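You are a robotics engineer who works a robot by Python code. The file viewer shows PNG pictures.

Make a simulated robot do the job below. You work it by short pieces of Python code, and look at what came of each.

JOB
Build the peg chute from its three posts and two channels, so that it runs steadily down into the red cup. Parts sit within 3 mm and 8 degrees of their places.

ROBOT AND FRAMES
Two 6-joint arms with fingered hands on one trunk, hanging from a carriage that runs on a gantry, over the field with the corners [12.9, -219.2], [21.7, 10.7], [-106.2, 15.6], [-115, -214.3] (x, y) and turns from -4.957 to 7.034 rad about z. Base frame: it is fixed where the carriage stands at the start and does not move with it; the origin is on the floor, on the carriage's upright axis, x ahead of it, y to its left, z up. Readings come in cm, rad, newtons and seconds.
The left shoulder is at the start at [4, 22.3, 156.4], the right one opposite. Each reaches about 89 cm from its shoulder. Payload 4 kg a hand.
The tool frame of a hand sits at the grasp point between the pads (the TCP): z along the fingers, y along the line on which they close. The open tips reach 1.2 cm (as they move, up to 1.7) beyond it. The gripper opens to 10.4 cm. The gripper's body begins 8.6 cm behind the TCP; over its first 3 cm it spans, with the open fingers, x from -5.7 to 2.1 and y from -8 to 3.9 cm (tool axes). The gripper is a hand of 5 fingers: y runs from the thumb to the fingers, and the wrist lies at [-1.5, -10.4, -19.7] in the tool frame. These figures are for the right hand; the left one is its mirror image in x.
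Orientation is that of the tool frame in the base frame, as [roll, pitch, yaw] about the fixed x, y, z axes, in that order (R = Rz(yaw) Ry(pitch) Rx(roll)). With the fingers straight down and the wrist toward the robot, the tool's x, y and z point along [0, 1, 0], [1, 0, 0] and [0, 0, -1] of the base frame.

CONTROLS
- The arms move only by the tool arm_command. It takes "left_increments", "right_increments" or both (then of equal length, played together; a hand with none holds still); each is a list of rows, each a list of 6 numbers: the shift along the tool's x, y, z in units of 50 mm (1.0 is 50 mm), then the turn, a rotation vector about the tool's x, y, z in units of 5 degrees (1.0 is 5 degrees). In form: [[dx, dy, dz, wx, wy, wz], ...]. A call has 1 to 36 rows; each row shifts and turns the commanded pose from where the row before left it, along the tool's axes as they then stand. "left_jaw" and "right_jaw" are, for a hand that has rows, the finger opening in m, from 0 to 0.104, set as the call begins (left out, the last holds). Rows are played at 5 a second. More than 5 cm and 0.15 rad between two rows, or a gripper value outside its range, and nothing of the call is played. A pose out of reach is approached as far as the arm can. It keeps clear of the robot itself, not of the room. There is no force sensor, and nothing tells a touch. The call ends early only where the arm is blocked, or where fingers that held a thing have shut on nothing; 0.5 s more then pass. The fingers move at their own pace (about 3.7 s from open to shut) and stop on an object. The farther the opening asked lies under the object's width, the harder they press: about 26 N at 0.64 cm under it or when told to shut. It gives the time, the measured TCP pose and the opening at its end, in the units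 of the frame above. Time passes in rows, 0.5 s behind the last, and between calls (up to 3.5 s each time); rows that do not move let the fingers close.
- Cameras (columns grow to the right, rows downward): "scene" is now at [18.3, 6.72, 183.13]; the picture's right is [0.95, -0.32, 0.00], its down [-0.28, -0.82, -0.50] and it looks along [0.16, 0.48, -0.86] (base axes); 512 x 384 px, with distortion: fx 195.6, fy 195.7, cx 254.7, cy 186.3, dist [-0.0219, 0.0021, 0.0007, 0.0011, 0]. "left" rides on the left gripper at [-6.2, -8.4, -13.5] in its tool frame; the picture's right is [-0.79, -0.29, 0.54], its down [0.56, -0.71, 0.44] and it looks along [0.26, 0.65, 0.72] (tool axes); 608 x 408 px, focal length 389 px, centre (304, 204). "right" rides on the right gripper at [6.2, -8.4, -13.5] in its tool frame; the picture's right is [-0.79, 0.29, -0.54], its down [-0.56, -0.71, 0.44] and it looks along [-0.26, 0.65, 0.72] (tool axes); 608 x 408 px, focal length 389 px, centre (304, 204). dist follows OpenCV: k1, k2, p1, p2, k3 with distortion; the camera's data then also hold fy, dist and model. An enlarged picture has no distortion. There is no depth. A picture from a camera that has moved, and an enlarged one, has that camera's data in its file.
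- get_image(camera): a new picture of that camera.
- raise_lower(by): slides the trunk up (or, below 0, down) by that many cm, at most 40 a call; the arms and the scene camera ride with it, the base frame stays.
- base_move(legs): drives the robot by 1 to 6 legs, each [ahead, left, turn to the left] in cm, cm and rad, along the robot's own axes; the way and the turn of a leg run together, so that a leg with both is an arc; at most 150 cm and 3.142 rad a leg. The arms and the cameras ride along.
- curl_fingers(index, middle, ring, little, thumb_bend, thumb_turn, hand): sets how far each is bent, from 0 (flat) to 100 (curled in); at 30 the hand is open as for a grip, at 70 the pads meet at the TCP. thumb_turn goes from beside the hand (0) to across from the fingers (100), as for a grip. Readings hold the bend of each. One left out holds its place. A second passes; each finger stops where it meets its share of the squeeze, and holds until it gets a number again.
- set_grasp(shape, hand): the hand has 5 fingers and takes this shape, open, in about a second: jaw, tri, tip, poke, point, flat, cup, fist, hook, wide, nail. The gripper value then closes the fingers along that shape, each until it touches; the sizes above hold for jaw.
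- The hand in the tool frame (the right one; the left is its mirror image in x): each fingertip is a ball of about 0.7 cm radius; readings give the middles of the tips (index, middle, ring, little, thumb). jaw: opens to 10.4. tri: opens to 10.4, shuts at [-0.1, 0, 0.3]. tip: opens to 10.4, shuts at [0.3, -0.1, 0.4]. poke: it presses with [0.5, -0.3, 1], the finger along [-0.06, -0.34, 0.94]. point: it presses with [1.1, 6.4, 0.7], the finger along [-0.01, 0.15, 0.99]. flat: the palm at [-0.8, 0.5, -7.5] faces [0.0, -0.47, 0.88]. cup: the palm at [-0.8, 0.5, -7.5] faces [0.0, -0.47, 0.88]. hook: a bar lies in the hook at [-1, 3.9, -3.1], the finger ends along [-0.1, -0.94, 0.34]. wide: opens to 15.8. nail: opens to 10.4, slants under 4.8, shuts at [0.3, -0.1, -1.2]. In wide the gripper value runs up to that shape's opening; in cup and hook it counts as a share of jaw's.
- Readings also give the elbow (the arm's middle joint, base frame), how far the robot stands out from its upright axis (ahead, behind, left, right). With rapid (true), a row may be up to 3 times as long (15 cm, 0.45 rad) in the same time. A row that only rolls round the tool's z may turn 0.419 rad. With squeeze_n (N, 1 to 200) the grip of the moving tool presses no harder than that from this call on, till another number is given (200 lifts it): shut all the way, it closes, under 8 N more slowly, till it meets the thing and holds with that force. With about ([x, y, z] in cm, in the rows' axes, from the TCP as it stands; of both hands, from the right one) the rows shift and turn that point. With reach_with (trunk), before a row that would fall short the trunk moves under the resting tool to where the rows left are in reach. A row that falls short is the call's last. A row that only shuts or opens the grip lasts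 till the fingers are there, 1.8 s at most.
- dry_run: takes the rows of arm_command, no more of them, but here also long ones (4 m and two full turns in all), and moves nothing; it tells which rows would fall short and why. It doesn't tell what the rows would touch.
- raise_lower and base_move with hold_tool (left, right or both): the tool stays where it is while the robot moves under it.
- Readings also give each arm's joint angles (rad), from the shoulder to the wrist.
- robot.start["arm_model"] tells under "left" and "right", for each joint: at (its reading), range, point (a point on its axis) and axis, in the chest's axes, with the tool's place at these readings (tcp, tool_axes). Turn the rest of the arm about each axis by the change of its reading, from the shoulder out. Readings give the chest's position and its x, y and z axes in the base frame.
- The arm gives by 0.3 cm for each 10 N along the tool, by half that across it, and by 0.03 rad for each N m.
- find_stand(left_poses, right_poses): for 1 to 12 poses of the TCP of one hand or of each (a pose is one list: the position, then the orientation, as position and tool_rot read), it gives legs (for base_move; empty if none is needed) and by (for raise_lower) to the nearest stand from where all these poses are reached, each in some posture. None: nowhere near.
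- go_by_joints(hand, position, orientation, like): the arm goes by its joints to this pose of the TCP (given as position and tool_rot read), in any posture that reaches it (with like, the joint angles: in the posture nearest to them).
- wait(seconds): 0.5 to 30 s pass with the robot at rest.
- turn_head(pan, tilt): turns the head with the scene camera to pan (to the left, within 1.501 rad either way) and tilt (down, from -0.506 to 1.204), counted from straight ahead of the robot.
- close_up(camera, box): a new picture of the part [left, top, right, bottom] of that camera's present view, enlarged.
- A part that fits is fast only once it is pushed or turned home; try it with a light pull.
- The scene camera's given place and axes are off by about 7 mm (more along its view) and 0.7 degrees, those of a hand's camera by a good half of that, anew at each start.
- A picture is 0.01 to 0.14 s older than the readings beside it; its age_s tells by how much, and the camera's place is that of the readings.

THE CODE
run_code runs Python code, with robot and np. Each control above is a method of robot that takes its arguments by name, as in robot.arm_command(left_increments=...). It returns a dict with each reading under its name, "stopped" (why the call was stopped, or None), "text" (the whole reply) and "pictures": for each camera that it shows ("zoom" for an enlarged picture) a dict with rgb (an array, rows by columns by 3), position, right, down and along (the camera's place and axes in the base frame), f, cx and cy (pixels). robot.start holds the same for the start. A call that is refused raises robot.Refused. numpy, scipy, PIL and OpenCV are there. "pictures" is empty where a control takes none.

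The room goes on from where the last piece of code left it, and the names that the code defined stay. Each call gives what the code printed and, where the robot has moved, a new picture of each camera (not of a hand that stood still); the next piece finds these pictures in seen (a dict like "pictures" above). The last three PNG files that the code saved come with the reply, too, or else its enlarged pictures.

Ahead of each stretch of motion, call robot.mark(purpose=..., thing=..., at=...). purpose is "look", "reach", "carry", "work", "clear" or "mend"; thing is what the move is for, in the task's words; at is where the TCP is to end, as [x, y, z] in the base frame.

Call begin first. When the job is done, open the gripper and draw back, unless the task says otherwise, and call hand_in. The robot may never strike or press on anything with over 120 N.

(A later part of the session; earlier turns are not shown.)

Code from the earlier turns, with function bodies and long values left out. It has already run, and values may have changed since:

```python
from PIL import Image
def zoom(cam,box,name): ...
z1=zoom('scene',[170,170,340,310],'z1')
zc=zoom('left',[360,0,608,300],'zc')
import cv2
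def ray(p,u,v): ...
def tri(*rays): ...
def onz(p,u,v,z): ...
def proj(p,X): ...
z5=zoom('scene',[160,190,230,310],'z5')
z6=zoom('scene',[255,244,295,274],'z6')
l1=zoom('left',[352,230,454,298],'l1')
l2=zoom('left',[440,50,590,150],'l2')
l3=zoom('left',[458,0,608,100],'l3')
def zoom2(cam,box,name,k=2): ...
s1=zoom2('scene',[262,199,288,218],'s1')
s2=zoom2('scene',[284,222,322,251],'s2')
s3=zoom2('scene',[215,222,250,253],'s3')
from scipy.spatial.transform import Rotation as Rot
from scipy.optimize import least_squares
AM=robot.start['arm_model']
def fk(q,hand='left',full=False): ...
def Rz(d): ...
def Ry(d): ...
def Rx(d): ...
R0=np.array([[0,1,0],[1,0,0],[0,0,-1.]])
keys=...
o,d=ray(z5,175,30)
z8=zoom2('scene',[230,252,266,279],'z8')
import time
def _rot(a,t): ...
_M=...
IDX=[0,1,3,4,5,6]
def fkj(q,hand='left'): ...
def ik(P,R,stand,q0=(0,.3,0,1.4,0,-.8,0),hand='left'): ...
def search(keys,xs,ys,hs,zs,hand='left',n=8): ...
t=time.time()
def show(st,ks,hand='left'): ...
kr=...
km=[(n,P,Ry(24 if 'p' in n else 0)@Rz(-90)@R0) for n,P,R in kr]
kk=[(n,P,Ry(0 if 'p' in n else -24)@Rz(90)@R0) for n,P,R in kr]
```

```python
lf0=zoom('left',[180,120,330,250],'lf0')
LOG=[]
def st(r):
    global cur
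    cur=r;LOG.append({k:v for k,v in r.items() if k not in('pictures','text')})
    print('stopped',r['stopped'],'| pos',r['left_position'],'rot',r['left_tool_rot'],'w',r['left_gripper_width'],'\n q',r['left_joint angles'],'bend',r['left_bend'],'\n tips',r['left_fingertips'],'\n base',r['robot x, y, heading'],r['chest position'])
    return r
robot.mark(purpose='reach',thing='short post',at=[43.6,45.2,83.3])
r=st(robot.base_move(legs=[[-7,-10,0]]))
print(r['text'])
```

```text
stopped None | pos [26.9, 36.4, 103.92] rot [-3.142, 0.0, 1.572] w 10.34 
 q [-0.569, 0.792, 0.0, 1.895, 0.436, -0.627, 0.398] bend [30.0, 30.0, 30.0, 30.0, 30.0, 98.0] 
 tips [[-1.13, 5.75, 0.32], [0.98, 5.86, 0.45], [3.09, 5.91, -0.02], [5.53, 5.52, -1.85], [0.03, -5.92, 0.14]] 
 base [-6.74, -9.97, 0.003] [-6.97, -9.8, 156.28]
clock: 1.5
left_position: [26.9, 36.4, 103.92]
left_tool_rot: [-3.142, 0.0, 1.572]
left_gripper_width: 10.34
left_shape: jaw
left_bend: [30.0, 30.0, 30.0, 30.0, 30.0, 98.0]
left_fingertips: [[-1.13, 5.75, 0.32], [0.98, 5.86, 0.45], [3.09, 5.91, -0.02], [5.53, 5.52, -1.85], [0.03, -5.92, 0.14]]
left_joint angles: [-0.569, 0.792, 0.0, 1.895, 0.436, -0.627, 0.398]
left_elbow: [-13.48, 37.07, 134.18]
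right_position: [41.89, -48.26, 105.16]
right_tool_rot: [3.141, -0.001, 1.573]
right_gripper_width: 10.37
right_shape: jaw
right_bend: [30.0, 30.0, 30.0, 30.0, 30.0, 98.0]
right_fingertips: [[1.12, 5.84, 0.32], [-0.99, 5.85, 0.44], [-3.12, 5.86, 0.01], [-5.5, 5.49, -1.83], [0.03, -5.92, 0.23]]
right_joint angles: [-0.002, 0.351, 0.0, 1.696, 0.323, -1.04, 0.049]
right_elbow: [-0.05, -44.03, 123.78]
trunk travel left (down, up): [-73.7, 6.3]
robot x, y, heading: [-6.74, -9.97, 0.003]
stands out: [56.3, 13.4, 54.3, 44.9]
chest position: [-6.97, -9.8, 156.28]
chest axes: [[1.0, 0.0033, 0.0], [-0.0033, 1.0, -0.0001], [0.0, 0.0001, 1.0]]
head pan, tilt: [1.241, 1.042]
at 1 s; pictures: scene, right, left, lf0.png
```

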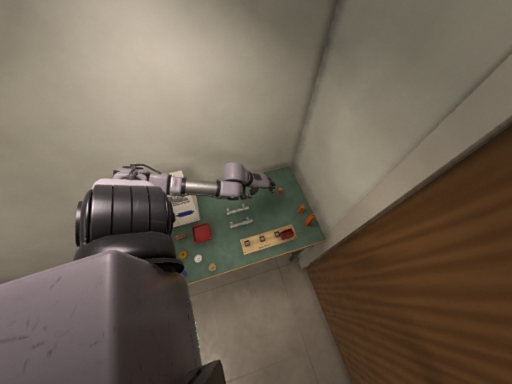

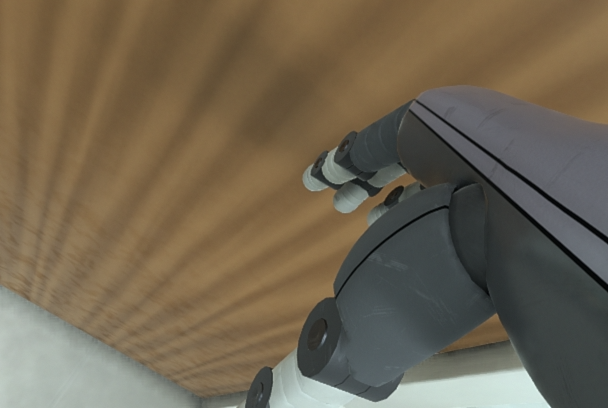

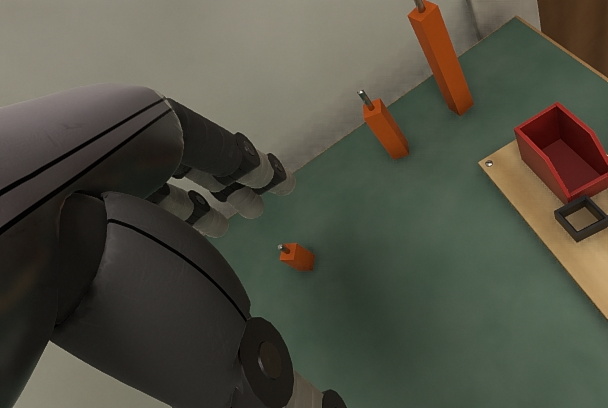

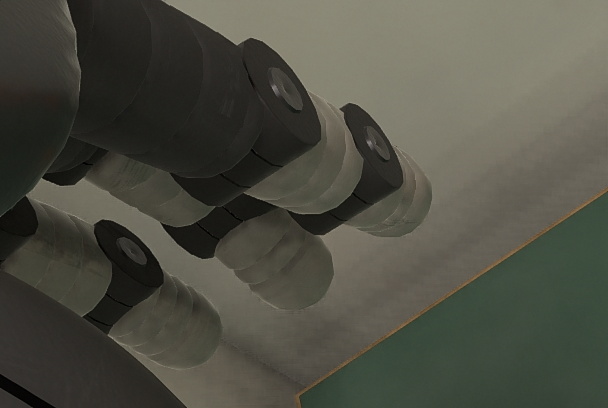

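```python
print({a:b for a,b in seen['left'].items() if a!='rgb'});print({a:b for a,b in seen['scene'].items() if a!='rgb'})
def zq(cam,box):
    p=dict(robot.close_up(camera=cam,box=[float(b) for b in box])['pictures']['zoom']);p['cam']=cam;return p
def zat(cam,pts,base=None,pad=1.25,minw=None):
    base=base or robot.get_image(camera=cam)['pictures'][cam]
    H,W=base['rgb'].shape[:2];uv=proj(base,np.array(pts,float));lo=uv.min(0);hi=uv.max(0);c=(lo+hi)/2
    w=max((hi[0]-lo[0])*pad,(hi[1]-lo[1])*pad*W/H,minw or W/6);w=min(w,W);h=w*H/W
    c=np.clip(c,[w/2,h/2],[W-w/2,H-h/2])
    return zq(cam,[c[0]-w/2,c[1]-h/2,c[0]+w/2,c[1]+h/2])
def save(p,name,k=1,g=1):
    a=np.asarray(p['rgb'] if isinstance(p,dict) else p).astype(float)
    im=Image.fromarray((255*(a/255)**(1/g)).astype(np.uint8))
    if k!=1: im=im.resize((int(im.width*k),int(im.height*k)),Image.BICUBIC)
    im.save(name+'.png')
b1=zq('left',[246,224,348,292]);b2=zq('left',[328,85,444,163]);b3=zq('left',[350,0,530,120]);b4=zq('left',[506,185,608,253]);b5=zq('left',[440,95,608,208])
c1=zq('scene',[232,195,318,259]);c2=zq('scene',[215,175,301,239])
save(b4,'b4',2,1.6);save(b3,'b3');save(b5,'b5')
```

```text
{'position': array([ 18.63,  30.19, 117.47]), 'right': array([-0.286, -0.79 , -0.542]), 'down': array([-0.707,  0.556, -0.437]), 'along': array([ 0.647,  0.259, -0.718]), 'f': 389.0, 'cx': 304.0, 'cy': 204.0, 'age_s': 0.025}
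{'position': array([ 11.35,  -3.01, 183.13]), 'right': array([ 0.947, -0.321,  0.   ]), 'down': array([-0.277, -0.818, -0.504]), 'along': array([ 0.162,  0.477, -0.864]), 'f': 195.6, 'cx': 254.7, 'cy': 186.3, 'fy': 195.7, 'dist': array([-0.022,  0.002,  0.001,  0.001,  0.   ]), 'model': 'radial', 'age_s': 0.027}
at 1 s; pictures: b4.png, b3.png, b5.png
```

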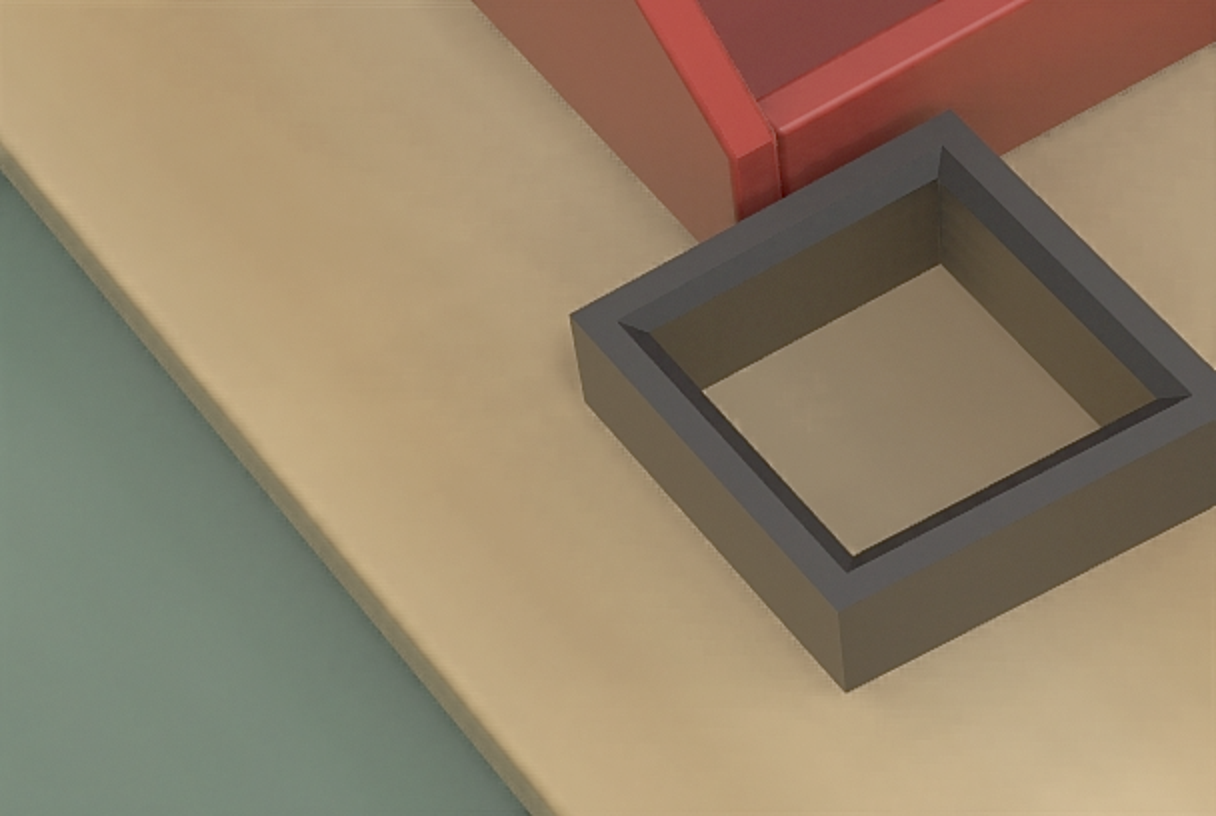

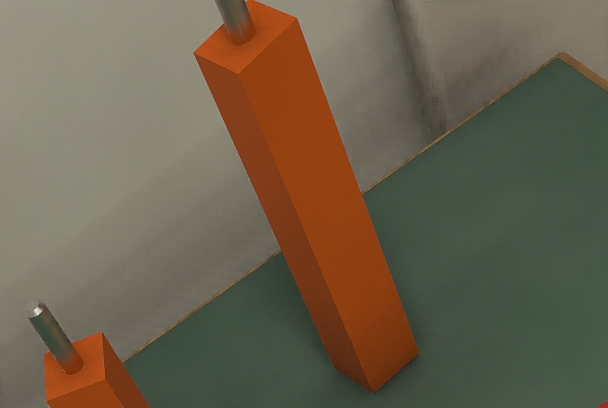

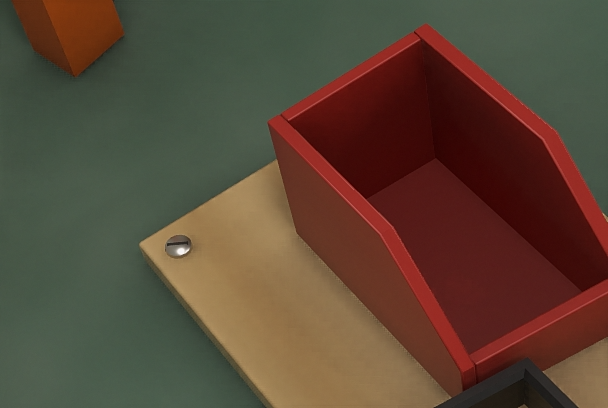

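```python
PAR={};PRI={}
def addp(n,v,s): PAR[n]=float(v);PRI[n]=(float(v),s)
for c,(ts,rs) in {'scene':(.6,.009),'left':(.3,.005)}.items():
    for i in range(3): addp(f'{c}_t{i}',0,ts);addp(f'{c}_r{i}',0,rs)
for n,v,s_ in [('ZT',80.3,3),('hw',.9,.2),('Sx',43.6,3),('Sy',45.2,3),('Sa',-36,10),('Sh',4.2,2),('Sp',1.7,1),('Mx',48.8,3),('My',29,3),('Ma',-23,10),('Mh',8.3,2),('Mp',2.8,1),('Tx',49.5,3),('Ty',21.5,3),('Ta',10,10),('Th',13,2),('Tp',1.7,1),
  ('Bx',24,3),('By',21.8,3),('Ba',-1.6,5),('Bd',8.4,1),('Bt',.4,.3),('Kh',.9,.5),('Ko',1.25,.3),('Kc',1.08,.3),('Ki',.95,.3),('Kd',.15,.1)]: addp(n,v,s_)
SG=[(1,1),(-1,1),(-1,-1),(1,-1)]
EXTRA={}
def feat(n,P):
    k=n[0]
    if k in EXTRA: return EXTRA[k](n,P)
    if k in 'SMT':
        a=np.radians(P[k+'a']);c,s=np.cos(a),np.sin(a)
        if n[1]=='p': return np.array([P[k+'x'],P[k+'y'],P['ZT']+P[k+'h']+P[k+'p']])
        i,j=SG[int(n[2])];h=P['hw']
        return np.array([P[k+'x']+h*(c*i-s*j),P[k+'y']+h*(s*i+c*j),P['ZT']+(P[k+'h'] if n[1]=='t' else 0)])
    if k=='K':
        a=np.radians(P['Ba']);c,s=np.cos(a),np.sin(a);i,j=SG[int(n[3])]
        h,z={'o':(P['Ko'],P['Kh']),'b':(P['Ko'],0),'c':(P['Kc'],P['Kh']),'i':(P['Ki'],P['Kh']-P['Kd']),'f':(P['Ki'],0),'m':(0,0)}[n[2]]
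        u=(int(n[1])-2)*P['Bd']+h*i;v=h*j
        return np.array([P['Bx']+c*u-s*v,P['By']+s*u+c*v,P['ZT']+P['Bt']+z])
    if k=='F': return np.array([P[n+'x'],P[n+'y'],P[n+'z']])
def shot(name,cam,pics,ts=.07,rs=.0008):
    for i in range(3):
        if f'{name}_t{i}' not in PAR: addp(f'{name}_t{i}',0,ts);addp(f'{name}_r{i}',0,rs)
    for p in pics:
        p['shot']=name;p['cam']=cam;p['Rc']=Rot.from_matrix(np.array([p['right'],p['down'],p['along']]).T).as_matrix()
def v3(P,n): return np.array([P[n+'0'],P[n+'1'],P[n+'2']])
def rv(v): return cv2.Rodrigues(np.array(v,float))[0]
def campose(p,P):
    return p['position']+p['Rc']@v3(P,p['cam']+'_t')+v3(P,p['shot']+'_t'), p['Rc']@rv(v3(P,p['cam']+'_r')+v3(P,p['shot']+'_r'))
def cal(p,P=None):
    o,R=campose(p,P or PAR);q=dict(p);q['position']=o;q['right'],q['down'],q['along']=R.T;return q
OBS=[];LOBS=[];TIPS=[]
CT=np.array([-6.2,-8.4,-13.5])
CR=Rot.from_matrix(R0.T@np.array([[-0.2879,-0.7895,-0.5421],[-0.7062,0.5573,-0.4367],[0.6468,0.2571,-0.718]]).T).as_matrix()
def pts(p,d,s=1.5):
    for n,uv in d.items(): OBS.append((p,n,np.array(uv,float),s))
def resid(P):
    cc={};fc={};out=[]
    def pr(p,n):
        if p['shot'] not in cc: cc[p['shot']]=campose(p,P)
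        if n not in fc: fc[n]=feat(n,P)
        o,R=cc[p['shot']];x=(fc[n]-o)@R
        return np.array([p['f']*x[0]/x[2]+p['cx']+PXO,p['f']*x[1]/x[2]+p['cy']+PXO])
    for p,n,uv,s in OBS: out+=list((pr(p,n)-uv)/s)
    for p,a,b,e,s in LOBS:
        A=pr(p,a);B=pr(p,b);d=B-A;nn=np.array([-d[1],d[0]])/np.hypot(*d);out+=list((e-A)@nn/s)
    for p,X,uv,s in TIPS:
        x=(X-CT-CR@v3(P,'left_t'))@(CR@rv(v3(P,'left_r')));out+=list((p['f']*x[:2]/x[2]+[p['cx'],p['cy']]-uv)/s)
    return np.array(out)
PXO=0
def solve(names=None,it=6,verbose=True):
    global SD
    names=names or list(PAR)
    mu=np.array([PRI[n][0] for n in names]);sg=np.array([PRI[n][1] for n in names])
    for k in range(it):
        r0=resid(PAR);J=np.zeros((len(r0),len(names)))
        for i,n in enumerate(names):
            o=PAR[n];h=min(sg[i],1)*1e-3;PAR[n]=o+h;J[:,i]=(resid(PAR)-r0)/h*sg[i];PAR[n]=o
        x=(np.array([PAR[n] for n in names])-mu)/sg;dx=np.zeros(len(x));w=np.ones(len(r0))
        for _ in range(6):
            H=J.T@(J*w[:,None])+np.eye(len(x));dx=-np.linalg.solve(H,J.T@(w*r0)+x);w=1/(1+((r0+J@dx)/2.5)**2)
        for i,n in enumerate(names): PAR[n]+=dx[i]*sg[i]
        if np.abs(J@dx).max()<.3: break
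    sd=np.sqrt(np.diag(np.linalg.inv(H)))*sg
    SD={**globals().get('SD',{}),**dict(zip(names,sd))}
    r0=resid(PAR)
    if verbose: print('n',len(r0),'rms',np.sqrt((r0**2).mean()).round(2),'med',np.median(abs(r0)).round(2),'n>3',(abs(r0)>3).sum())
def pp(*pre): print('  '.join(f'{n}={PAR[n]:.3f}±{SD.get(n,0):.3f}' for n in PAR if n.startswith(pre)))
shot('a0','scene',[s1,s2,s3,z6,z8,z1]);shot('h0','left',[l1,l2,l3,zc,lf0]);shot('a1','scene',[c1,c2]);shot('h1','left',[b1,b2,b3,b4,b5])
pts(s1,dict(St1=(483,310),St0=(581,328),St3=(564,414),St2=(467,397),Sb3=(547,496),Sb2=(452,479),Sp=(530,330)),2.5)
pts(l1,dict(St1=(204,222),St0=(212,105),St3=(330,100),St2=(324,220),Sb3=(413,183),Sb2=(409,296),Sp=(225,124)))
pts(s2,dict(Mt1=(338,104),Mt0=(437,108),Mt3=(441,204),Mt2=(342,198),Mb1=(271,234),Mb2=(274,322),Mp=(415,107),Tb1=(433,627),Tb2=(489,709),Tt1=(579,443),Tt2=(641,533),Tt3=(727,483),Tt0=(665,392),Tp=(673,438)),2.5)
pts(l2,dict(Mt1=(246,179),Mt0=(228,112),Mt3=(328,77),Mt2=(350,143),Mb1=(304,392),Mb2=(393,369),Mp=(263,31)))
pts(l3,dict(Tb1=(515,345),Tb2=(590,379)))
pts(b3,dict(Tt0=(194,52),Tt1=(239,74),Tt2=(297,18),Tb1=(373,392),Tb2=(419,355),Mp=(35,307)))
pts(b4,dict(K3o0=(285,157.5),K3o1=(419,306),K3o3=(474,55),K3b1=(423,346),K3b0=(292,200),K3c0=(308,161),K3c1=(424,286),K3c2=(596,197.5),K3c3=(471,72),K3i3=(469,89),K3f3=(470,132),K3i0=(325,166),K3i2=(579,198.5)))
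pts(z8,dict(K1o1=(181,393),K1o0=(321,346),K1b2=(225,552),K1b3=(361,505),K2o1=(639,245),K2o0=(775,199),K2b2=(681,403),K2b3=(817,356)),2.5)
OBS[:]=[o for o in OBS if o[0] is not l3]
pts(l3,dict(Tb0=(515,345),Tb1=(590,379)))
solve();pp('scene','left','ZT','hw','S','M','T','B','K')
r_=resid(PAR).reshape(-1,2)
print([(o[1],o[0]['shot'],x.round(1)) for o,x in zip(OBS,r_) if abs(x).max()>2.5])
```

```text
n 128 rms 0.43 med 0.27 n>3 0
scene_t0=-0.197±0.348  scene_r0=0.004±0.002  scene_t1=-0.305±0.336  scene_r1=-0.008±0.003  scene_t2=-0.483±0.461  scene_r2=0.004±0.004  left_t0=0.085±0.270  left_r0=-0.003±0.004  left_t1=-0.013±0.275  left_r1=0.004±0.002  left_t2=0.180±0.277  left_r2=0.001±0.003  ZT=82.975±0.430  hw=0.899±0.007  Sx=41.959±0.314  Sy=44.716±0.303  Sa=-31.153±0.468  Sh=3.714±0.051  Sp=1.551±0.046  Mx=47.624±0.325  My=29.497±0.289  Ma=-23.255±0.559  Mh=7.688±0.071  Mp=2.644±0.043  Tx=47.880±0.328  Ty=21.853±0.293  Ta=9.297±0.639  Th=12.890±0.105  Tp=1.489±0.129  Bx=22.835±0.290  By=22.050±0.278  Ba=-1.834±0.261  Bd=8.031±0.063  Bt=0.696±0.136  Kh=1.361±0.037  Ko=1.226±0.010  Kc=1.047±0.010  Ki=0.925±0.010  Kd=0.110±0.030
[]
at 1 s; pictures: none, as the robot has not moved
```

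```python
keys=[('short',(42,44.7,86),Rz(-31)@R0),('s3',(30.9,21.8,86.7),R0),('mid',(47.6,29.5,89.5),Rz(-23)@R0),('s2',(22.8,22,90),R0),('tall',(47.9,21.9,94.5),Rz(9)@R0),('s1',(14.8,22.3,95),R0),('s1up',(14.8,22.3,99),R0)]
show((-7,-9.8,0,143.3),keys)
robot.mark(purpose='reach',thing='short post',at=[42,44.7,86.2])
r=st(robot.raise_lower(by=-13))
r=st(robot.set_grasp(shape='tri',hand='left'))
```

```text
(-7, -9.8, 0, 143.3)
   short [ 0.43  0.63  0.    0.77  1.22 -1.03 -1.25] 0.0 [ 11.  33. 119.] 3.5
   s3 [-0.31  0.16  0.    1.86  0.12 -0.9   0.06] 0.0 [-11.  18. 110.] 9.1
   mid [ 0.27  0.38  0.    1.32  0.7  -1.04 -0.58] 0.0 [  8.  25. 113.] 8.5
   s2 [-0.58  0.23  0.    2.12  0.1  -0.88  0.15] 0.01 [-19.  20. 114.] 8.6
   tall [ 0.2   0.08  0.    1.58 -0.02 -1.14  0.17] 0.0 [  7.  15. 110.] 10.0
   s1 [-0.92  0.38  0.    2.35  0.   -0.79  0.37] 0.01 [-27.  25. 121.] 5.5
   s1up [-0.98  0.5   0.    2.47 -0.04 -0.85  0.53] 0.0 [-26.  29. 124.] 3.4
stopped None | pos [26.95, 36.34, 90.96] rot [-3.142, 0.0, 1.572] w 10.34 
 q [-0.569, 0.794, 0.0, 1.897, 0.436, -0.628, 0.4] bend [30.0, 30.0, 30.0, 30.0, 30.0, 98.0] 
 tips [[-1.13, 5.75, 0.32], [0.98, 5.86, 0.45], [3.09, 5.91, -0.02], [5.53, 5.52, -1.85], [0.03, -5.92, 0.14]] 
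 base [-6.77, -10.02, 0.003] [-6.9, -9.79, 143.35]
stopped None | pos [26.95, 36.35, 90.95] rot [-3.142, 0.0, 1.572] w 10.41 
 q [-0.567, 0.792, 0.0, 1.897, 0.436, -0.628, 0.4] bend [30.0, 30.0, 93.0, 93.0, 30.0, 98.0] 
 tips [[-1.13, 5.75, 0.32], [0.98, 5.86, 0.45], [2.6, -0.72, -5.11], [4.15, -1.0, -5.67], [0.03, -5.92, 0.14]] 
 base [-6.77, -10.02, 0.003] [-6.91, -9.78, 143.35]
at 5 s; pictures: scene, right, left
```

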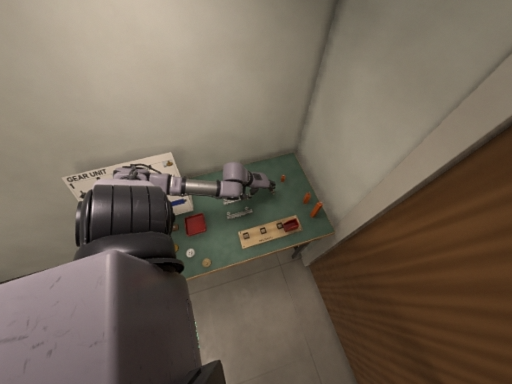

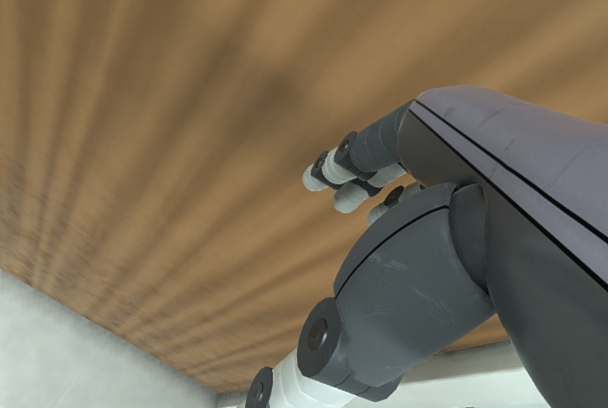

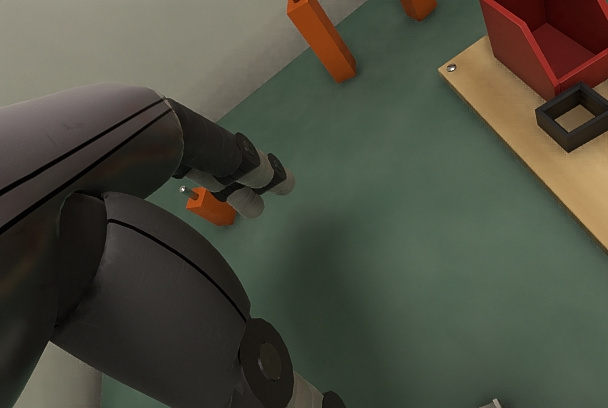

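```python
from scipy import ndimage as ndi
def boxedges(top,bot,o,P=None):
    P=P or PAR
    T=[feat(n,P) for n in top];B=[feat(n,P) for n in bot];C=np.mean(T+B,0)
    vis=lambda pts_:(np.mean(pts_,0)-C)@(o-np.mean(pts_,0))/np.linalg.norm(np.mean(pts_,0)-C)/np.linalg.norm(o-C)
    sv=[vis([T[i],T[(i+1)%4],B[i],B[(i+1)%4]]) for i in range(4)];E=[]
    for i in range(4):
        j=(i+1)%4
        if not 0<sv[i]<.05:E.append((top[i],top[j]))
        if sv[i]>0.05:E.append((bot[i],bot[j]))
        if (sv[i]>.06 or sv[i-1]>.06) and not (0<sv[i]<.06 or 0<sv[i-1]<.06):E.append((top[i],bot[i]))
    return E
EDG={}
def edges(obj,p):
    o=campose(p,PAR)[0]
    if obj[0] in EDG: return EDG[obj[0]](obj,o)
    if obj[0]=='K': return boxedges([f'{obj}o{i}' for i in range(4)],[f'{obj}b{i}' for i in range(4)],o)+([(f'{obj}c{i}',f'{obj}c{(i+1)%4}') for i in range(4)] if p['cam']!='scene' else [])
    return boxedges([f'{obj}t{i}' for i in range(4)],[f'{obj}b{i}' for i in range(4)],o)
def grads(p):
    if 'G' not in p:
        a=np.sqrt(np.asarray(p['rgb']).astype(np.float32))*16
        p['G']=(np.stack([ndi.gaussian_filter(a[...,c],1.0,order=(0,1)) for c in range(3)],-1),np.stack([ndi.gaussian_filter(a[...,c],1.0,order=(1,0)) for c in range(3)],-1))
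    return p['G']
def gsamp(p,xy,n):
    gx,gy=grads(p);x=xy[...,0].astype(np.float32);y=xy[...,1].astype(np.float32)
    g=cv2.remap(gx,x,y,cv2.INTER_LINEAR)*n[0]+cv2.remap(gy,x,y,cv2.INTER_LINEAR)*n[1]
    return np.linalg.norm(g,axis=-1)
def fit(p,obj,W=14,w=3.5,skip=(),sig=None,only=None,thr=1.3,frac=.4):
    q=cal(p);H_,W_=p['rgb'].shape[:2];segs=[]
    LOBS[:]=[l for l in LOBS if not(l[0] is p and l[1].startswith(obj))]
    for a,b in (only or edges(obj,p)):
        if (a,b) in skip or (b,a) in skip: continue
        A,B=proj(q,[feat(a,PAR),feat(b,PAR)])+PXO;L=np.linalg.norm(B-A)
        if L<14: continue
        X=A+np.linspace(3/L+.04,.96-3/L,int(min(50,max(8,L/2))))[:,None]*(B-A)
        X=X[(X[:,0]>3)&(X[:,0]<W_-4)&(X[:,1]>3)&(X[:,1]<H_-4)]
        if len(X)<6: continue
        d=(B-A)/L;segs.append((a,b,X,np.array([-d[1],d[0]])))
    if not segs: return
    g=np.arange(-W,W+.1,1);S=np.stack(np.meshgrid(g,g),-1).reshape(-1,2);sc=np.zeros(len(S))
    for a,b,X,n in segs: sc+=np.sqrt(np.minimum(gsamp(p,X[None]+S[:,None],n),12)).mean(1)
    sh=S[ndi.gaussian_filter(sc.reshape(len(g),-1),.8).argmax()];cnt=0
    for a,b,X,n in segs:
        off=np.arange(-w-1.5,w+1.51,.25);G=gsamp(p,(X+sh)[:,None]+off[None,:,None]*n,n);t=np.linspace(0,1,len(X));best=(-1,)
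        Gs=np.sqrt(G)
        for i0 in range(6,len(off)-6,2):
            for i1 in range(6,len(off)-6,2):
                ii=np.rint(i0+(i1-i0)*t).astype(int);v=Gs[np.arange(len(X)),ii].mean()*(1-.004*(off[i0]**2+off[i1]**2)*(3.5/w)**2)
                if v>best[0]:best=(v,ii)
        ok=[];val=[]
        for k,i in enumerate(best[1]):
            j=G[k,i-5:i+6].argmax()
            if 0<j<10 and G[k,i-5+j]>thr: ok.append(k);val.append(off[i-5+j])
        if len(ok)<max(5,frac*len(X)): continue
        ok=np.array(ok);val=np.array(val);m=np.ones(len(ok),bool)
        for _ in range(3):
            c=np.polyfit(t[ok][m],val[m],1);m=abs(np.polyval(c,t[ok])-val)<.6
            if m.sum()<4:break
        if m.sum()<max(5,frac*len(X)): continue
        kk=ok[m][[0,-1]];e=X[kk]+sh+np.polyval(c,t[kk])[:,None]*n
        LOBS.append((p,a,b,e,sig or .6));cnt+=1
    print(obj,p['shot'],'shift',sh,f'{cnt}/{len(segs)}',end='; ')
def over(p,objs,k=1,g=1.5):
    a=(255*(np.asarray(p['rgb'])/255.)**(1/g)).astype(np.uint8);a=cv2.resize(a,None,fx=k,fy=k,interpolation=cv2.INTER_CUBIC);q=cal(p)
    T=lambda x:tuple(int(v) for v in np.rint(((np.clip(x,-3000,3000)+.5)*k-.5)*16))
    for ob in objs:
        for e0,e1 in edges(ob,p):
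            A,B=proj(q,[feat(e0,PAR),feat(e1,PAR)])+PXO
            for t in np.linspace(0,1,max(2,int(min(np.linalg.norm(B-A),3000)*k/8))): cv2.circle(a,T(A+t*(B-A)),10,(0,255,255),-1,cv2.LINE_AA,4)
    for l in LOBS:
        if l[0] is p:
            for e in l[3]: cv2.circle(a,T(e),32,(255,0,255),1,cv2.LINE_AA,4)
    return a
def mont(ims,name,cols=2):
    h=max(i.shape[0] for i in ims);w=max(i.shape[1] for i in ims);rows=(len(ims)+cols-1)//cols
    M=np.zeros((rows*h,cols*w,3),np.uint8)
    for k,i in enumerate(ims): M[k//cols*h:k//cols*h+i.shape[0],k%cols*w:k%cols*w+i.shape[1]]=i
    Image.fromarray(M).save(name+'.png')
def objpts(o):
    return [feat(f'{o}{t}{i}',PAR) for t in (('o','b') if o[0]=='K' else 'tb') for i in range(4)]
SHOTS={}
def snap(name,cam,objs,**kw):
    base=dict(robot.get_image(camera=cam)['pictures'][cam]);shot(name,cam,[base]);q=cal(base)
    D={o:zat(cam,objpts(o),q,**kw) for o in objs};shot(name,cam,D.values());D['base']=base;D['read']=LOG[-1];SHOTS[name]=D
    return D
h2=snap('h2','left',['S','M','K3']);a2=snap('a2','scene',['S','M','T','K1','K2','K3'])
OBS[:]=[o for o in OBS if o[1][1]=='p' or o[1][0]=='K' or o[0]['cam']=='scene']
for p,o in [(l1,'S'),(l2,'M'),(l3,'T'),(b1,'S'),(b2,'M'),(b3,'T'),(b4,'K3')]: fit(p,o)
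for o in ['S','M','K3']: fit(h2[o],o,W=20)
for o in 'SMT': fit(a2[o],o,W=6,w=2)
solve();pp('scene','left','ZT','hw','S','M','T','B','K','h')
mont([over(h2[o],[o]) for o in ['S','M','K3']]+[over(a2['K2'],['K1','K2','K3'])],'m')
```

```text
S h0 shift [0. 0.] 9/9; M h0 shift [-1.  0.] 5/5; T h0 shift [0. 0.] 4/4; S h1 shift [-2.  1.] 9/9; M h1 shift [-2.  0.] 9/9; T h1 shift [-1.  0.] 9/9; K3 h1 shift [-1.  0.] 12/12; S h2 shift [ 5. 13.] 8/9; M h2 shift [1. 6.] 7/7; K3 h2 shift [ 4. 10.] 12/12; S a2 shift [0. 0.] 5/5; M a2 shift [-1. -1.] 9/9; T a2 shift [-1.  0.] 9/9; n 304 rms 0.68 med 0.23 n>3 3
scene_t0=-0.418±0.312  scene_r0=0.003±0.001  scene_t1=-0.307±0.294  scene_r1=-0.006±0.002  scene_t2=-0.559±0.354  scene_r2=0.006±0.003  left_t0=0.086±0.267  left_r0=-0.006±0.002  left_t1=-0.052±0.269  left_r1=0.005±0.002  left_t2=0.223±0.271  left_r2=0.005±0.003  ZT=82.754±0.319  hw=0.906±0.004  Sx=41.937±0.288  Sy=44.800±0.287  Sa=-31.761±0.230  Sh=3.721±0.017  Sp=1.560±0.040  Mx=47.585±0.288  My=29.524±0.284  Ma=-23.078±0.258  Mh=7.725±0.032  Mp=2.641±0.033  Tx=47.808±0.289  Ty=21.855±0.284  Ta=9.473±0.303  Th=12.942±0.053  Tp=1.494±0.125  Bx=22.694±0.270  By=22.104±0.268  Ba=-1.969±0.209  Bd=8.048±0.036  Bt=0.800±0.052  Kh=1.406±0.011  Ko=1.231±0.005  Kc=1.046±0.005  Ki=0.924±0.008  Kd=0.128±0.027  h0_t0=-0.051±0.051  h0_r0=0.000±0.001  h0_t1=0.019±0.052  h0_r1=0.000±0.001  h0_t2=-0.026±0.045  h0_r2=0.000±0.001  h1_t0=0.032±0.045  h1_r0=-0.000±0.001  h1_t1=0.001±0.045  h1_r1=0.000±0.001  h1_t2=-0.030±0.045  h1_r2=-0.000±0.001  h2_t0=0.028±0.044  h2_r0=-0.000±0.001  h2_t1=-0.022±0.045  h2_r1=-0.000±0.001  h2_t2=0.046±0.054  h2_r2=0.000±0.001
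at 5 s; pictures: m.png
```

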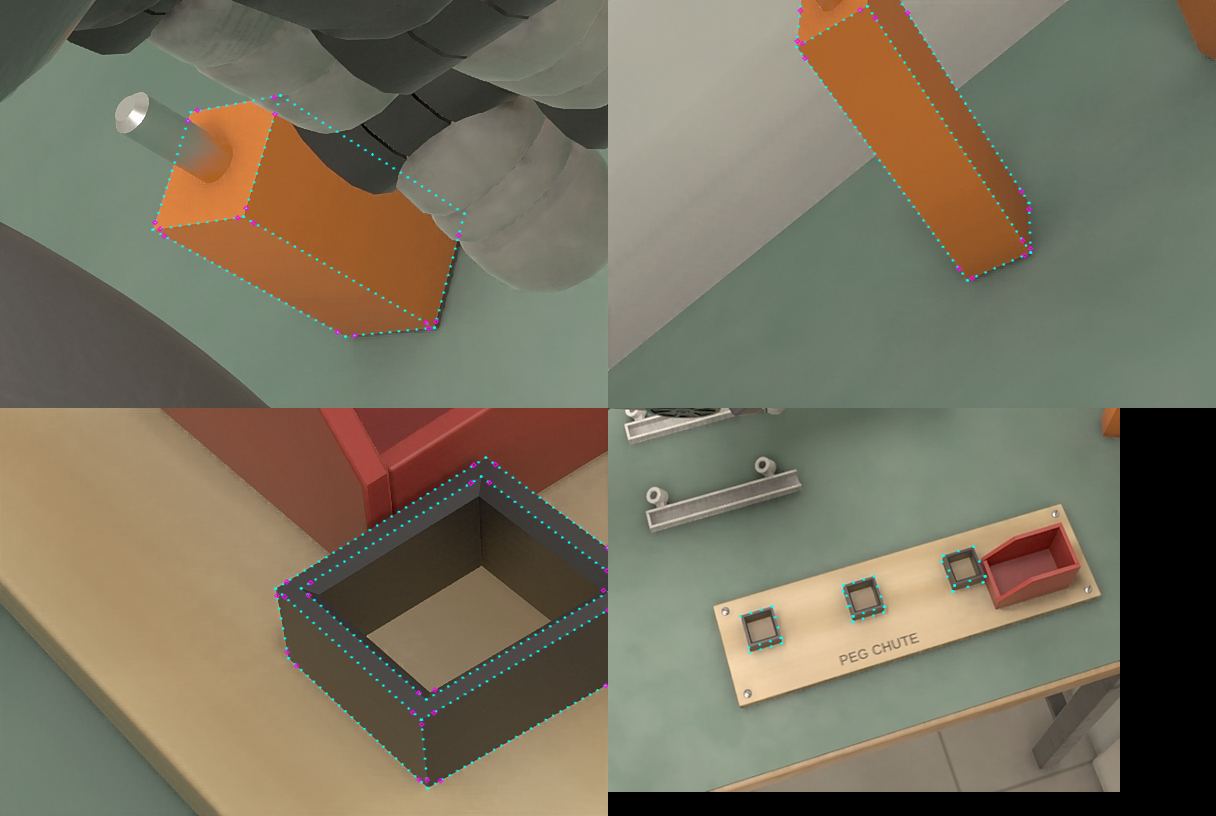

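```python
def tproj(p,X,P=None):
    P=P or PAR
    x=(np.atleast_2d(X)-CT-CR@v3(P,'left_t'))@(CR@rv(v3(P,'left_r')));return p['f']*x[:,:2]/x[:,2:]+[p['cx'],p['cy']]
def ballring(X,r=.7,n=60):
    d=np.array(X)-CT-CR@v3(PAR,'left_t');d/=np.linalg.norm(d);u=np.cross(d,[0,0,1]);u/=np.linalg.norm(u);v=np.cross(d,u);t=np.linspace(0,2*np.pi,n)
    return X+r*(np.cos(t)[:,None]*u+np.sin(t)[:,None]*v)
def dots(a,uv,k=1,col=(255,255,0),r=12):
    for x in uv:
        if abs(x).max()<3000: cv2.circle(a,tuple(int(v) for v in np.rint(((x+.5)*k-.5)*16)),r,col,-1,cv2.LINE_AA,4)
    return a
def overtips(a,p,tips,k=1):
    for X in tips: dots(a,tproj(p,ballring(X)),k);dots(a,tproj(p,X),k,(255,0,0),30)
    return a
a=overtips(over(lf0,[],2,1.8),lf0,robot.start['left_fingertips'][:3],2);save(a,'m')
print(lf0['f'],tproj(lf0,robot.start['left_fingertips'][:3])*2)
```

```text
1220.9 [[820.614 382.033]
 [633.469 522.591]
 [412.832 631.847]]
at 5 s; pictures: m.png
```

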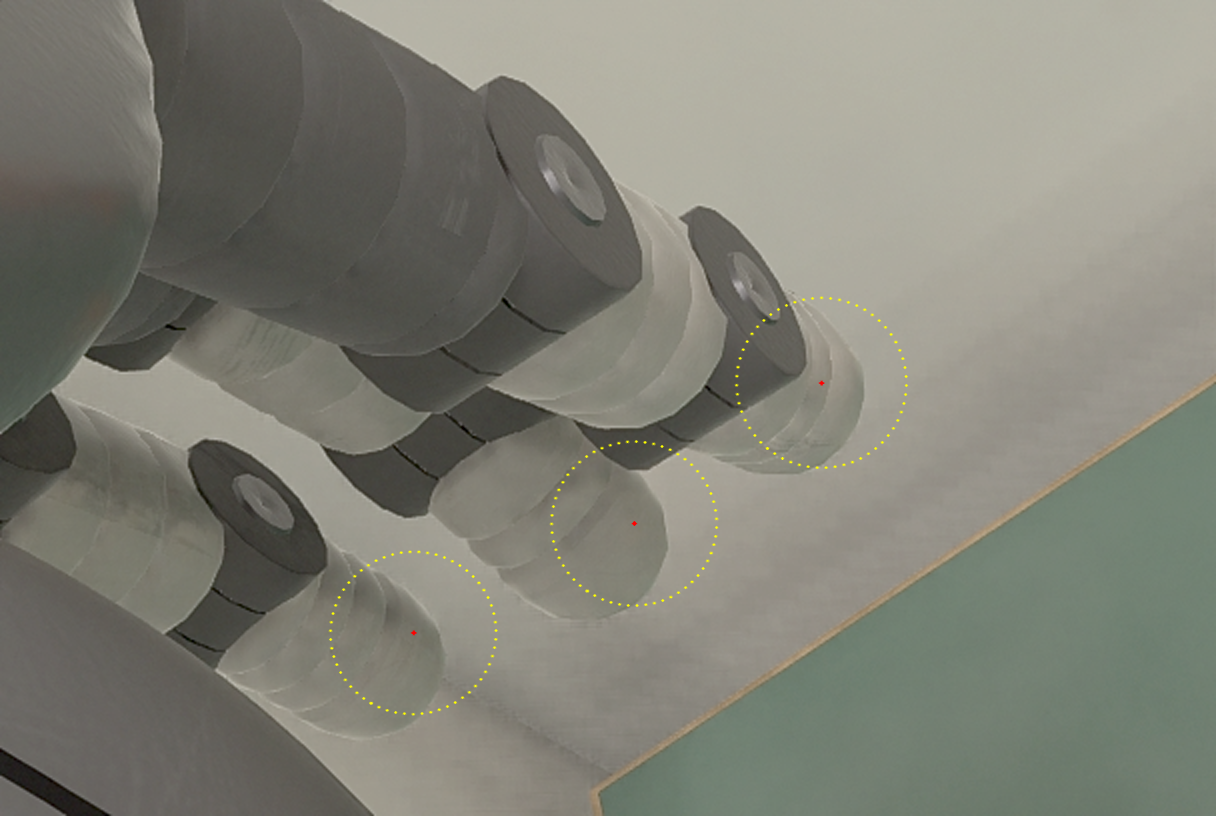

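```python
T0=robot.start['left_fingertips']
TIPS[:]=[(lf0,np.array(T0[0]),np.array([390,195.]),8),(lf0,np.array(T0[1]),np.array([292,268.]),8),(lf0,np.array(T0[2]),np.array([182,328.]),8)]
PRI['hw']=(.9,.003)
solve();pp('left','ZT','hw','S','M','T','B')
def Rof(r): return Rot.from_euler('xyz',r['left_tool_rot']).as_matrix()
CP=np.array([26.97,36.36,90.96]);CRm=Rz(0.1)@R0
def rows_to(wps,P0=None,Rs=None):
    # wps: (P,R,step cm[,step deg]); returns rows
    P=CP.copy() if P0 is None else np.array(P0);R=CRm.copy() if Rs is None else Rs;rows=[]
    for w in wps:
        P1=np.array(w[0],float);R1=R if w[1] is None else w[1];sd=w[3] if len(w)>3 else 5
        dv=Rot.from_matrix(R.T@R1).as_rotvec();n=int(max(1,np.ceil(np.linalg.norm(P1-P)/w[2]),np.ceil(np.degrees(np.linalg.norm(dv))/sd)));dp=(P1-P)/n
        for i in range(n):
            rows.append([float(x) for x in np.r_[R.T@dp/5,np.degrees(dv/n)/5]]);R=R@rv(dv/n)
        P=P1;R=R1
    return rows,P,R
def go(wps,jaw=None,pad=0,pre=0,dry=False,**kw):
    global CP,CRm
    rows,P,R=rows_to(wps);rows=[[0.]*6]*pre+rows+[[0.]*6]*pad
    if dry: print(len(rows),robot.dry_run(left_increments=rows)['text']);return
    if jaw is not None: kw['left_jaw']=jaw/100
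    r=st(robot.arm_command(left_increments=rows,**kw));CP,CRm=P,R;LOG[-1]['CP']=P.copy();LOG[-1]['CR']=R.copy()
    print(' rows',len(rows),'cmd',P,'err',np.array(r['left_position'])-P,'deg',np.degrees(Rot.from_matrix(Rof(r)@R.T).as_rotvec()))
    return r
Rg=Rz(PAR['Sa'])@R0
Pg=np.array([PAR['Sx'],PAR['Sy'],90.2])-Rg@[.12,0,0]
go([(Pg,Rg,2)],dry=True)
robot.mark(purpose='reach',thing='short post',at=[Pg[0],Pg[1],86.2])
r=go([(Pg,Rg,2)],jaw=3.6)
```

```text
n 310 rms 0.67 med 0.23 n>3 3
left_t0=0.430±0.088  left_r0=-0.005±0.002  left_t1=-0.157±0.087  left_r1=0.006±0.002  left_t2=0.290±0.257  left_r2=0.005±0.003  ZT=82.666±0.205  hw=0.902±0.002  Sx=41.899±0.201  Sy=44.432±0.131  Sa=-31.812±0.225  Sh=3.709±0.013  Sp=1.556±0.040  Mx=47.514±0.207  My=29.200±0.130  Ma=-23.132±0.254  Mh=7.700±0.023  Mp=2.633±0.032  Tx=47.730±0.212  Ty=21.557±0.132  Ta=9.431±0.299  Th=12.900±0.038  Tp=1.496±0.124  Bx=22.693±0.196  By=21.827±0.132  Ba=-2.022±0.203  Bd=8.027±0.030  Bt=0.797±0.051
9 every row is in reach
left fingertips at the last pose, as now bent (base frame): [[46.2, 40.4, 89.9], [47.4, 42.1, 89.8], [42.6, 47.0, 95.4], [43.2, 48.5, 95.9], [36.8, 47.5, 90.0]]
stopped None | pos [41.9, 44.25, 90.03] rot [3.14, 0.0, 1.016] w 3.38 
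 q [0.307, 0.691, 0.0, 1.035, 1.218, -1.086, -1.065] bend [56.0, 56.0, 95.0, 96.0, 58.0, 100.0] 
 tips [[-0.81, 2.49, 0.38], [1.01, 2.52, 0.36], [2.64, -0.72, -5.51], [4.15, -0.97, -6.1], [-0.02, -2.61, 0.32]] 
 base [-6.77, -10.02, 0.003] [-6.91, -9.77, 143.35]
 rows 9 cmd [41.836 44.33  90.2  ] err [ 0.064 -0.08  -0.17 ] deg [-0.048 -0.078  0.024]
at 7 s; pictures: scene, left
```

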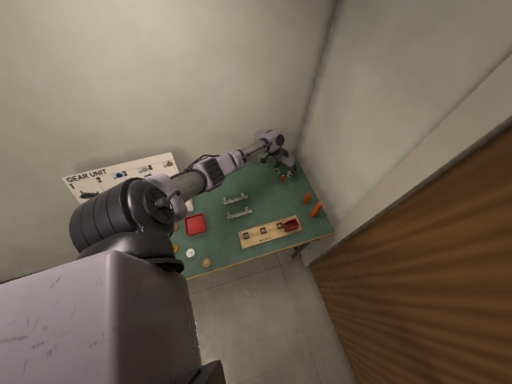

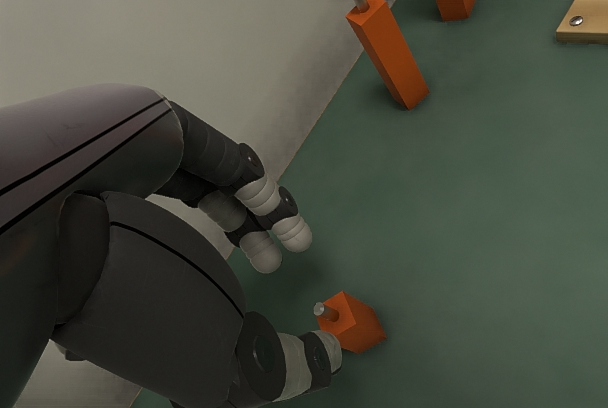

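```python
h3=snap('h3','left',['S','M','T']);a3=snap('a3','scene',['S'],minw=85)
for o in 'SMT': fit(h3[o],o,W=24)
solve();pp('left','ZT','hw','S','M','T','B','h3')
tp3=zq('left',[225,200,400,385])
mont([over(h3['S'],['S']),overtips(over(tp3 if shot('h3','left',[tp3]) is None else 0,['S']),tp3,[cur['left_fingertips'][i] for i in (0,1,4)]),over(a3['S'],['S']),over(h3['M'],['M'])],'m')
def toolpose(p,P=None):
    P=P or PAR
    o,R=campose(p,P);Rt=R@(CR@rv(v3(P,'left_r'))).T
    return o-Rt@(CT+CR@v3(P,'left_t')),Rt
print();print(toolpose(h3['S'])[0],CP,cur['left_position'])
```

```text
S h3 shift [-18.  24.] 9/9; M h3 shift [-7.  9.] 8/8; T h3 shift [-3.  4.] 2/2; n 348 rms 0.64 med 0.24 n>3 3
left_t0=0.382±0.079  left_r0=-0.006±0.002  left_t1=-0.196±0.080  left_r1=0.005±0.002  left_t2=0.647±0.173  left_r2=0.004±0.002  ZT=82.459±0.151  hw=0.903±0.002  Sx=42.173±0.136  Sy=44.596±0.085  Sa=-31.681±0.206  Sh=3.708±0.011  Sp=1.556±0.040  Mx=47.817±0.125  My=29.365±0.084  Ma=-23.064±0.237  Mh=7.702±0.020  Mp=2.634±0.031  Tx=48.047±0.126  Ty=21.717±0.088  Ta=9.514±0.293  Th=12.903±0.033  Tp=1.492±0.124  Bx=22.993±0.123  By=21.948±0.105  Ba=-1.931±0.196  Bd=8.033±0.028  Bt=0.792±0.049  h3_t0=-0.009±0.049  h3_r0=0.000±0.001  h3_t1=-0.067±0.061  h3_r1=0.001±0.001  h3_t2=-0.038±0.041  h3_r2=-0.001±0.000

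[42.068 44.284 90.118] [41.836 44.33  90.2  ] [41.9, 44.25, 90.03]
at 7 s; pictures: m.png
```

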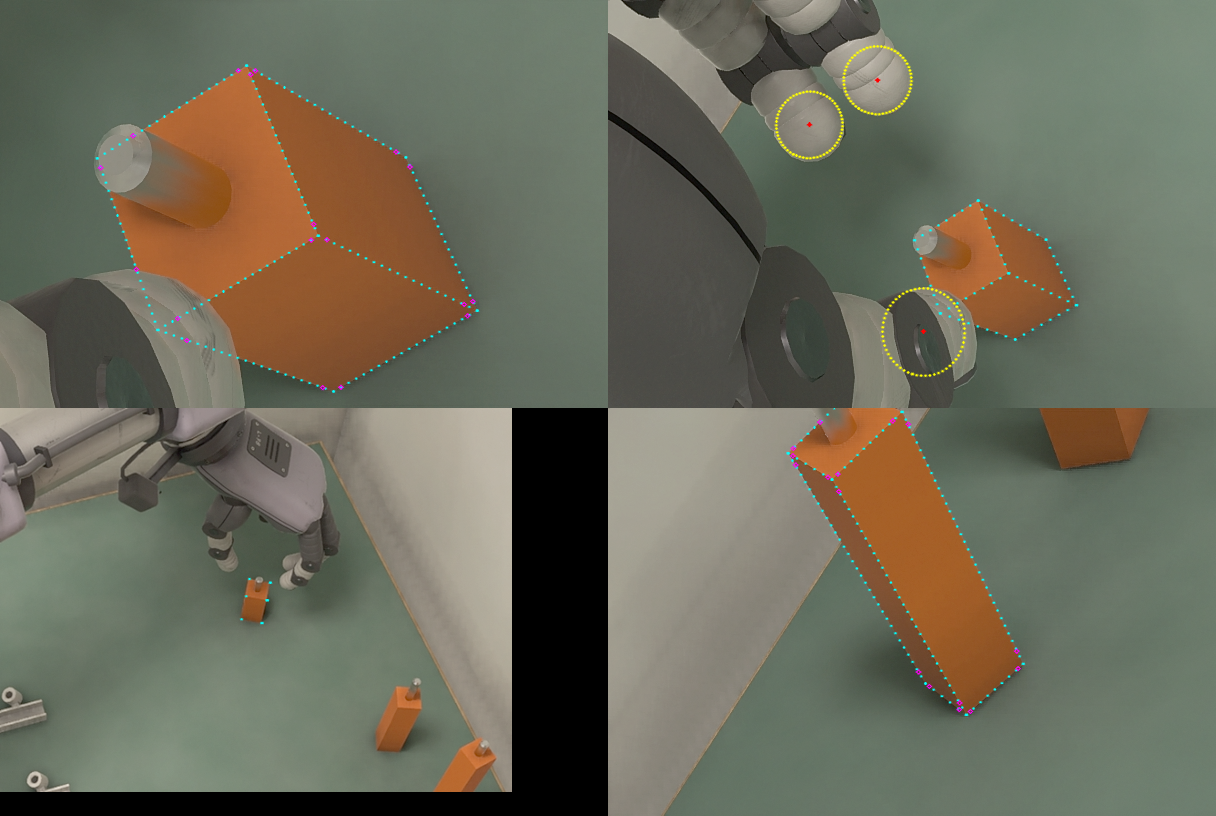

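```python
def fkpose(r,chest=None,h=.0033):
    P,R,_,_=fkj(r['left_joint angles']);Z=Rz(np.degrees(h));return Z@P+(r['chest position'] if chest is None else chest),Z@R
for p,r in [(l1,robot.start),(b1,LOG[0]),(h2['S'],h2['read']),(h3['S'],h3['read'])]:
    R=Rof(r);Pc=p['position']-p['Rc']@CR.T@CT
    print(R.T@(p['position']-r['left_position']),'cam',Pc,'tcp',r['left_position'],'fk',fkpose(r,h=0 if r is robot.start else .0033)[0],np.degrees(Rot.from_matrix(p['Rc']@CR.T@R.T).as_rotvec()))
print(robot.dry_run(left_increments=[[0,0,0,0,0,0]]))
```

```text
[ -6.227  -8.223 -13.505] cam [ 34.18  46.14 103.98] tcp [34.0, 46.16, 103.97] fk [ 34.007  46.165 103.848] [-0.    -0.034  0.046]
[ -6.2    -8.272 -13.553] cam [ 27.024  36.414 103.977] tcp [26.9, 36.4, 103.92] fk [ 26.874  36.437 103.848] [ 0.018 -0.012  0.065]
[ -6.17   -8.292 -13.483] cam [27.042 36.396 90.931] tcp [26.95, 36.35, 90.95] fk [27.066 36.387 91.028] [0.022 0.033 0.075]
[ -6.02   -8.306 -13.623] cam [42.086 44.36  90.162] tcp [41.9, 44.25, 90.03] fk [41.874 44.367 90.039] [ 0.077 -0.044 -0.065]
{'stopped': None, 'text': 'every row is in reach\nleft fingertips at the last pose, as now bent (base frame): [[43.5, 42.4, 89.8], [44.5, 43.9, 89.8], [42.6, 47.0, 95.7], [43.2, 48.5, 96.3], [39.6, 45.8, 89.9]]', 'every row is in reach': '', 'left fingertips at the last pose, as now bent (base frame)': [[43.5, 42.4, 89.8], [44.5, 43.9, 89.8], [42.6, 47.0, 95.7], [43.2, 48.5, 96.3], [39.6, 45.8, 89.9]], 'pictures': {}}
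at 7 s; pictures: scene
```

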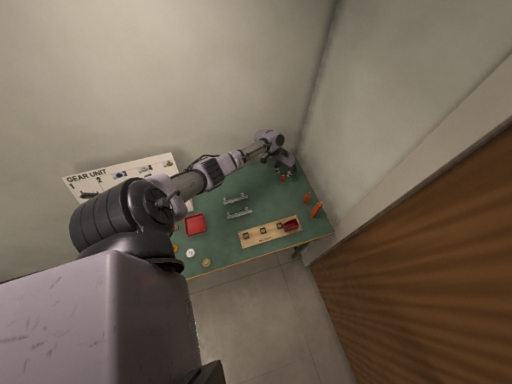

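```python
def inB(X): return Rz(-PAR['Ba'])@(np.array(X)-feat('K3m0',PAR))
A=tri(ray(cal(b4),367,78),ray(cal(h2['K3']),366,76));print(A,inB(A[0]))
def onplane(p,u,v,X0,n):
    o,d=ray(cal(p),u,v);return o+d*((np.array(X0)-o)@n)/(d@n)
ny=Rz(PAR['Ba'])@[0,1,0]
for uv in [(462,373),(383,235),(268,123),(297,234)]: print(inB(onplane(b5,*uv,A[0],ny)))
top=onplane(b5,268,123,A[0],ny)
for uv in [(428,25),(555,130)]: print(inB(onz(cal(b5),*uv,top[2])))
for z in (.8,1.2):
  print([onz(cal(s3),*a,PAR['ZT']+z).round(2) for a in [(161,262),(728,94),(746,157),(178,329),(190,199),(601,78)]])
  print([onz(cal(s3),*a,PAR['ZT']+z).round(2) for a in [(241,634),(829,453),(849,520),(258,705),(271,566),(697,437)]])
ch3=zq('scene',[215,185,260,225]);shot('a3','scene',[ch3]);save(ch3,'m',2)
```

```text
(array([32.38, 21.64, 85.25]), [0.0, 0.0]) [1.359 0.008 1.999]
[1.386 0.008 1.884]
[3.487 0.008 4.811]
[7.38  0.008 4.654]
[ 7.398  0.008 -0.161]
[ 7.36  -3.586  4.654]
[ 3.669 -3.593  4.654]
[array([ 9.43, 42.39, 83.26]), array([21.84, 41.99, 83.26]), array([21.79, 40.52, 83.26]), array([ 9.43, 40.88, 83.26]), array([10.34, 43.52, 83.26]), array([19.35, 43.23, 83.26])]
[array([ 9.16, 34.34, 83.26]), array([21.56, 33.93, 83.26]), array([21.54, 32.48, 83.26]), array([ 9.14, 32.86, 83.26]), array([10.07, 35.47, 83.26]), array([19.08, 35.14, 83.26])]
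[array([ 9.47, 42.25, 83.66]), array([21.82, 41.85, 83.66]), array([21.78, 40.39, 83.66]), array([ 9.47, 40.74, 83.66]), array([10.37, 43.38, 83.66]), array([19.35, 43.08, 83.66])]
[array([ 9.19, 34.23, 83.66]), array([21.55, 33.82, 83.66]), array([21.52, 32.38, 83.66]), array([ 9.18, 32.76, 83.66]), array([10.1 , 35.35, 83.66]), array([19.07, 35.03, 83.66])]
at 7 s; pictures: m.png
```

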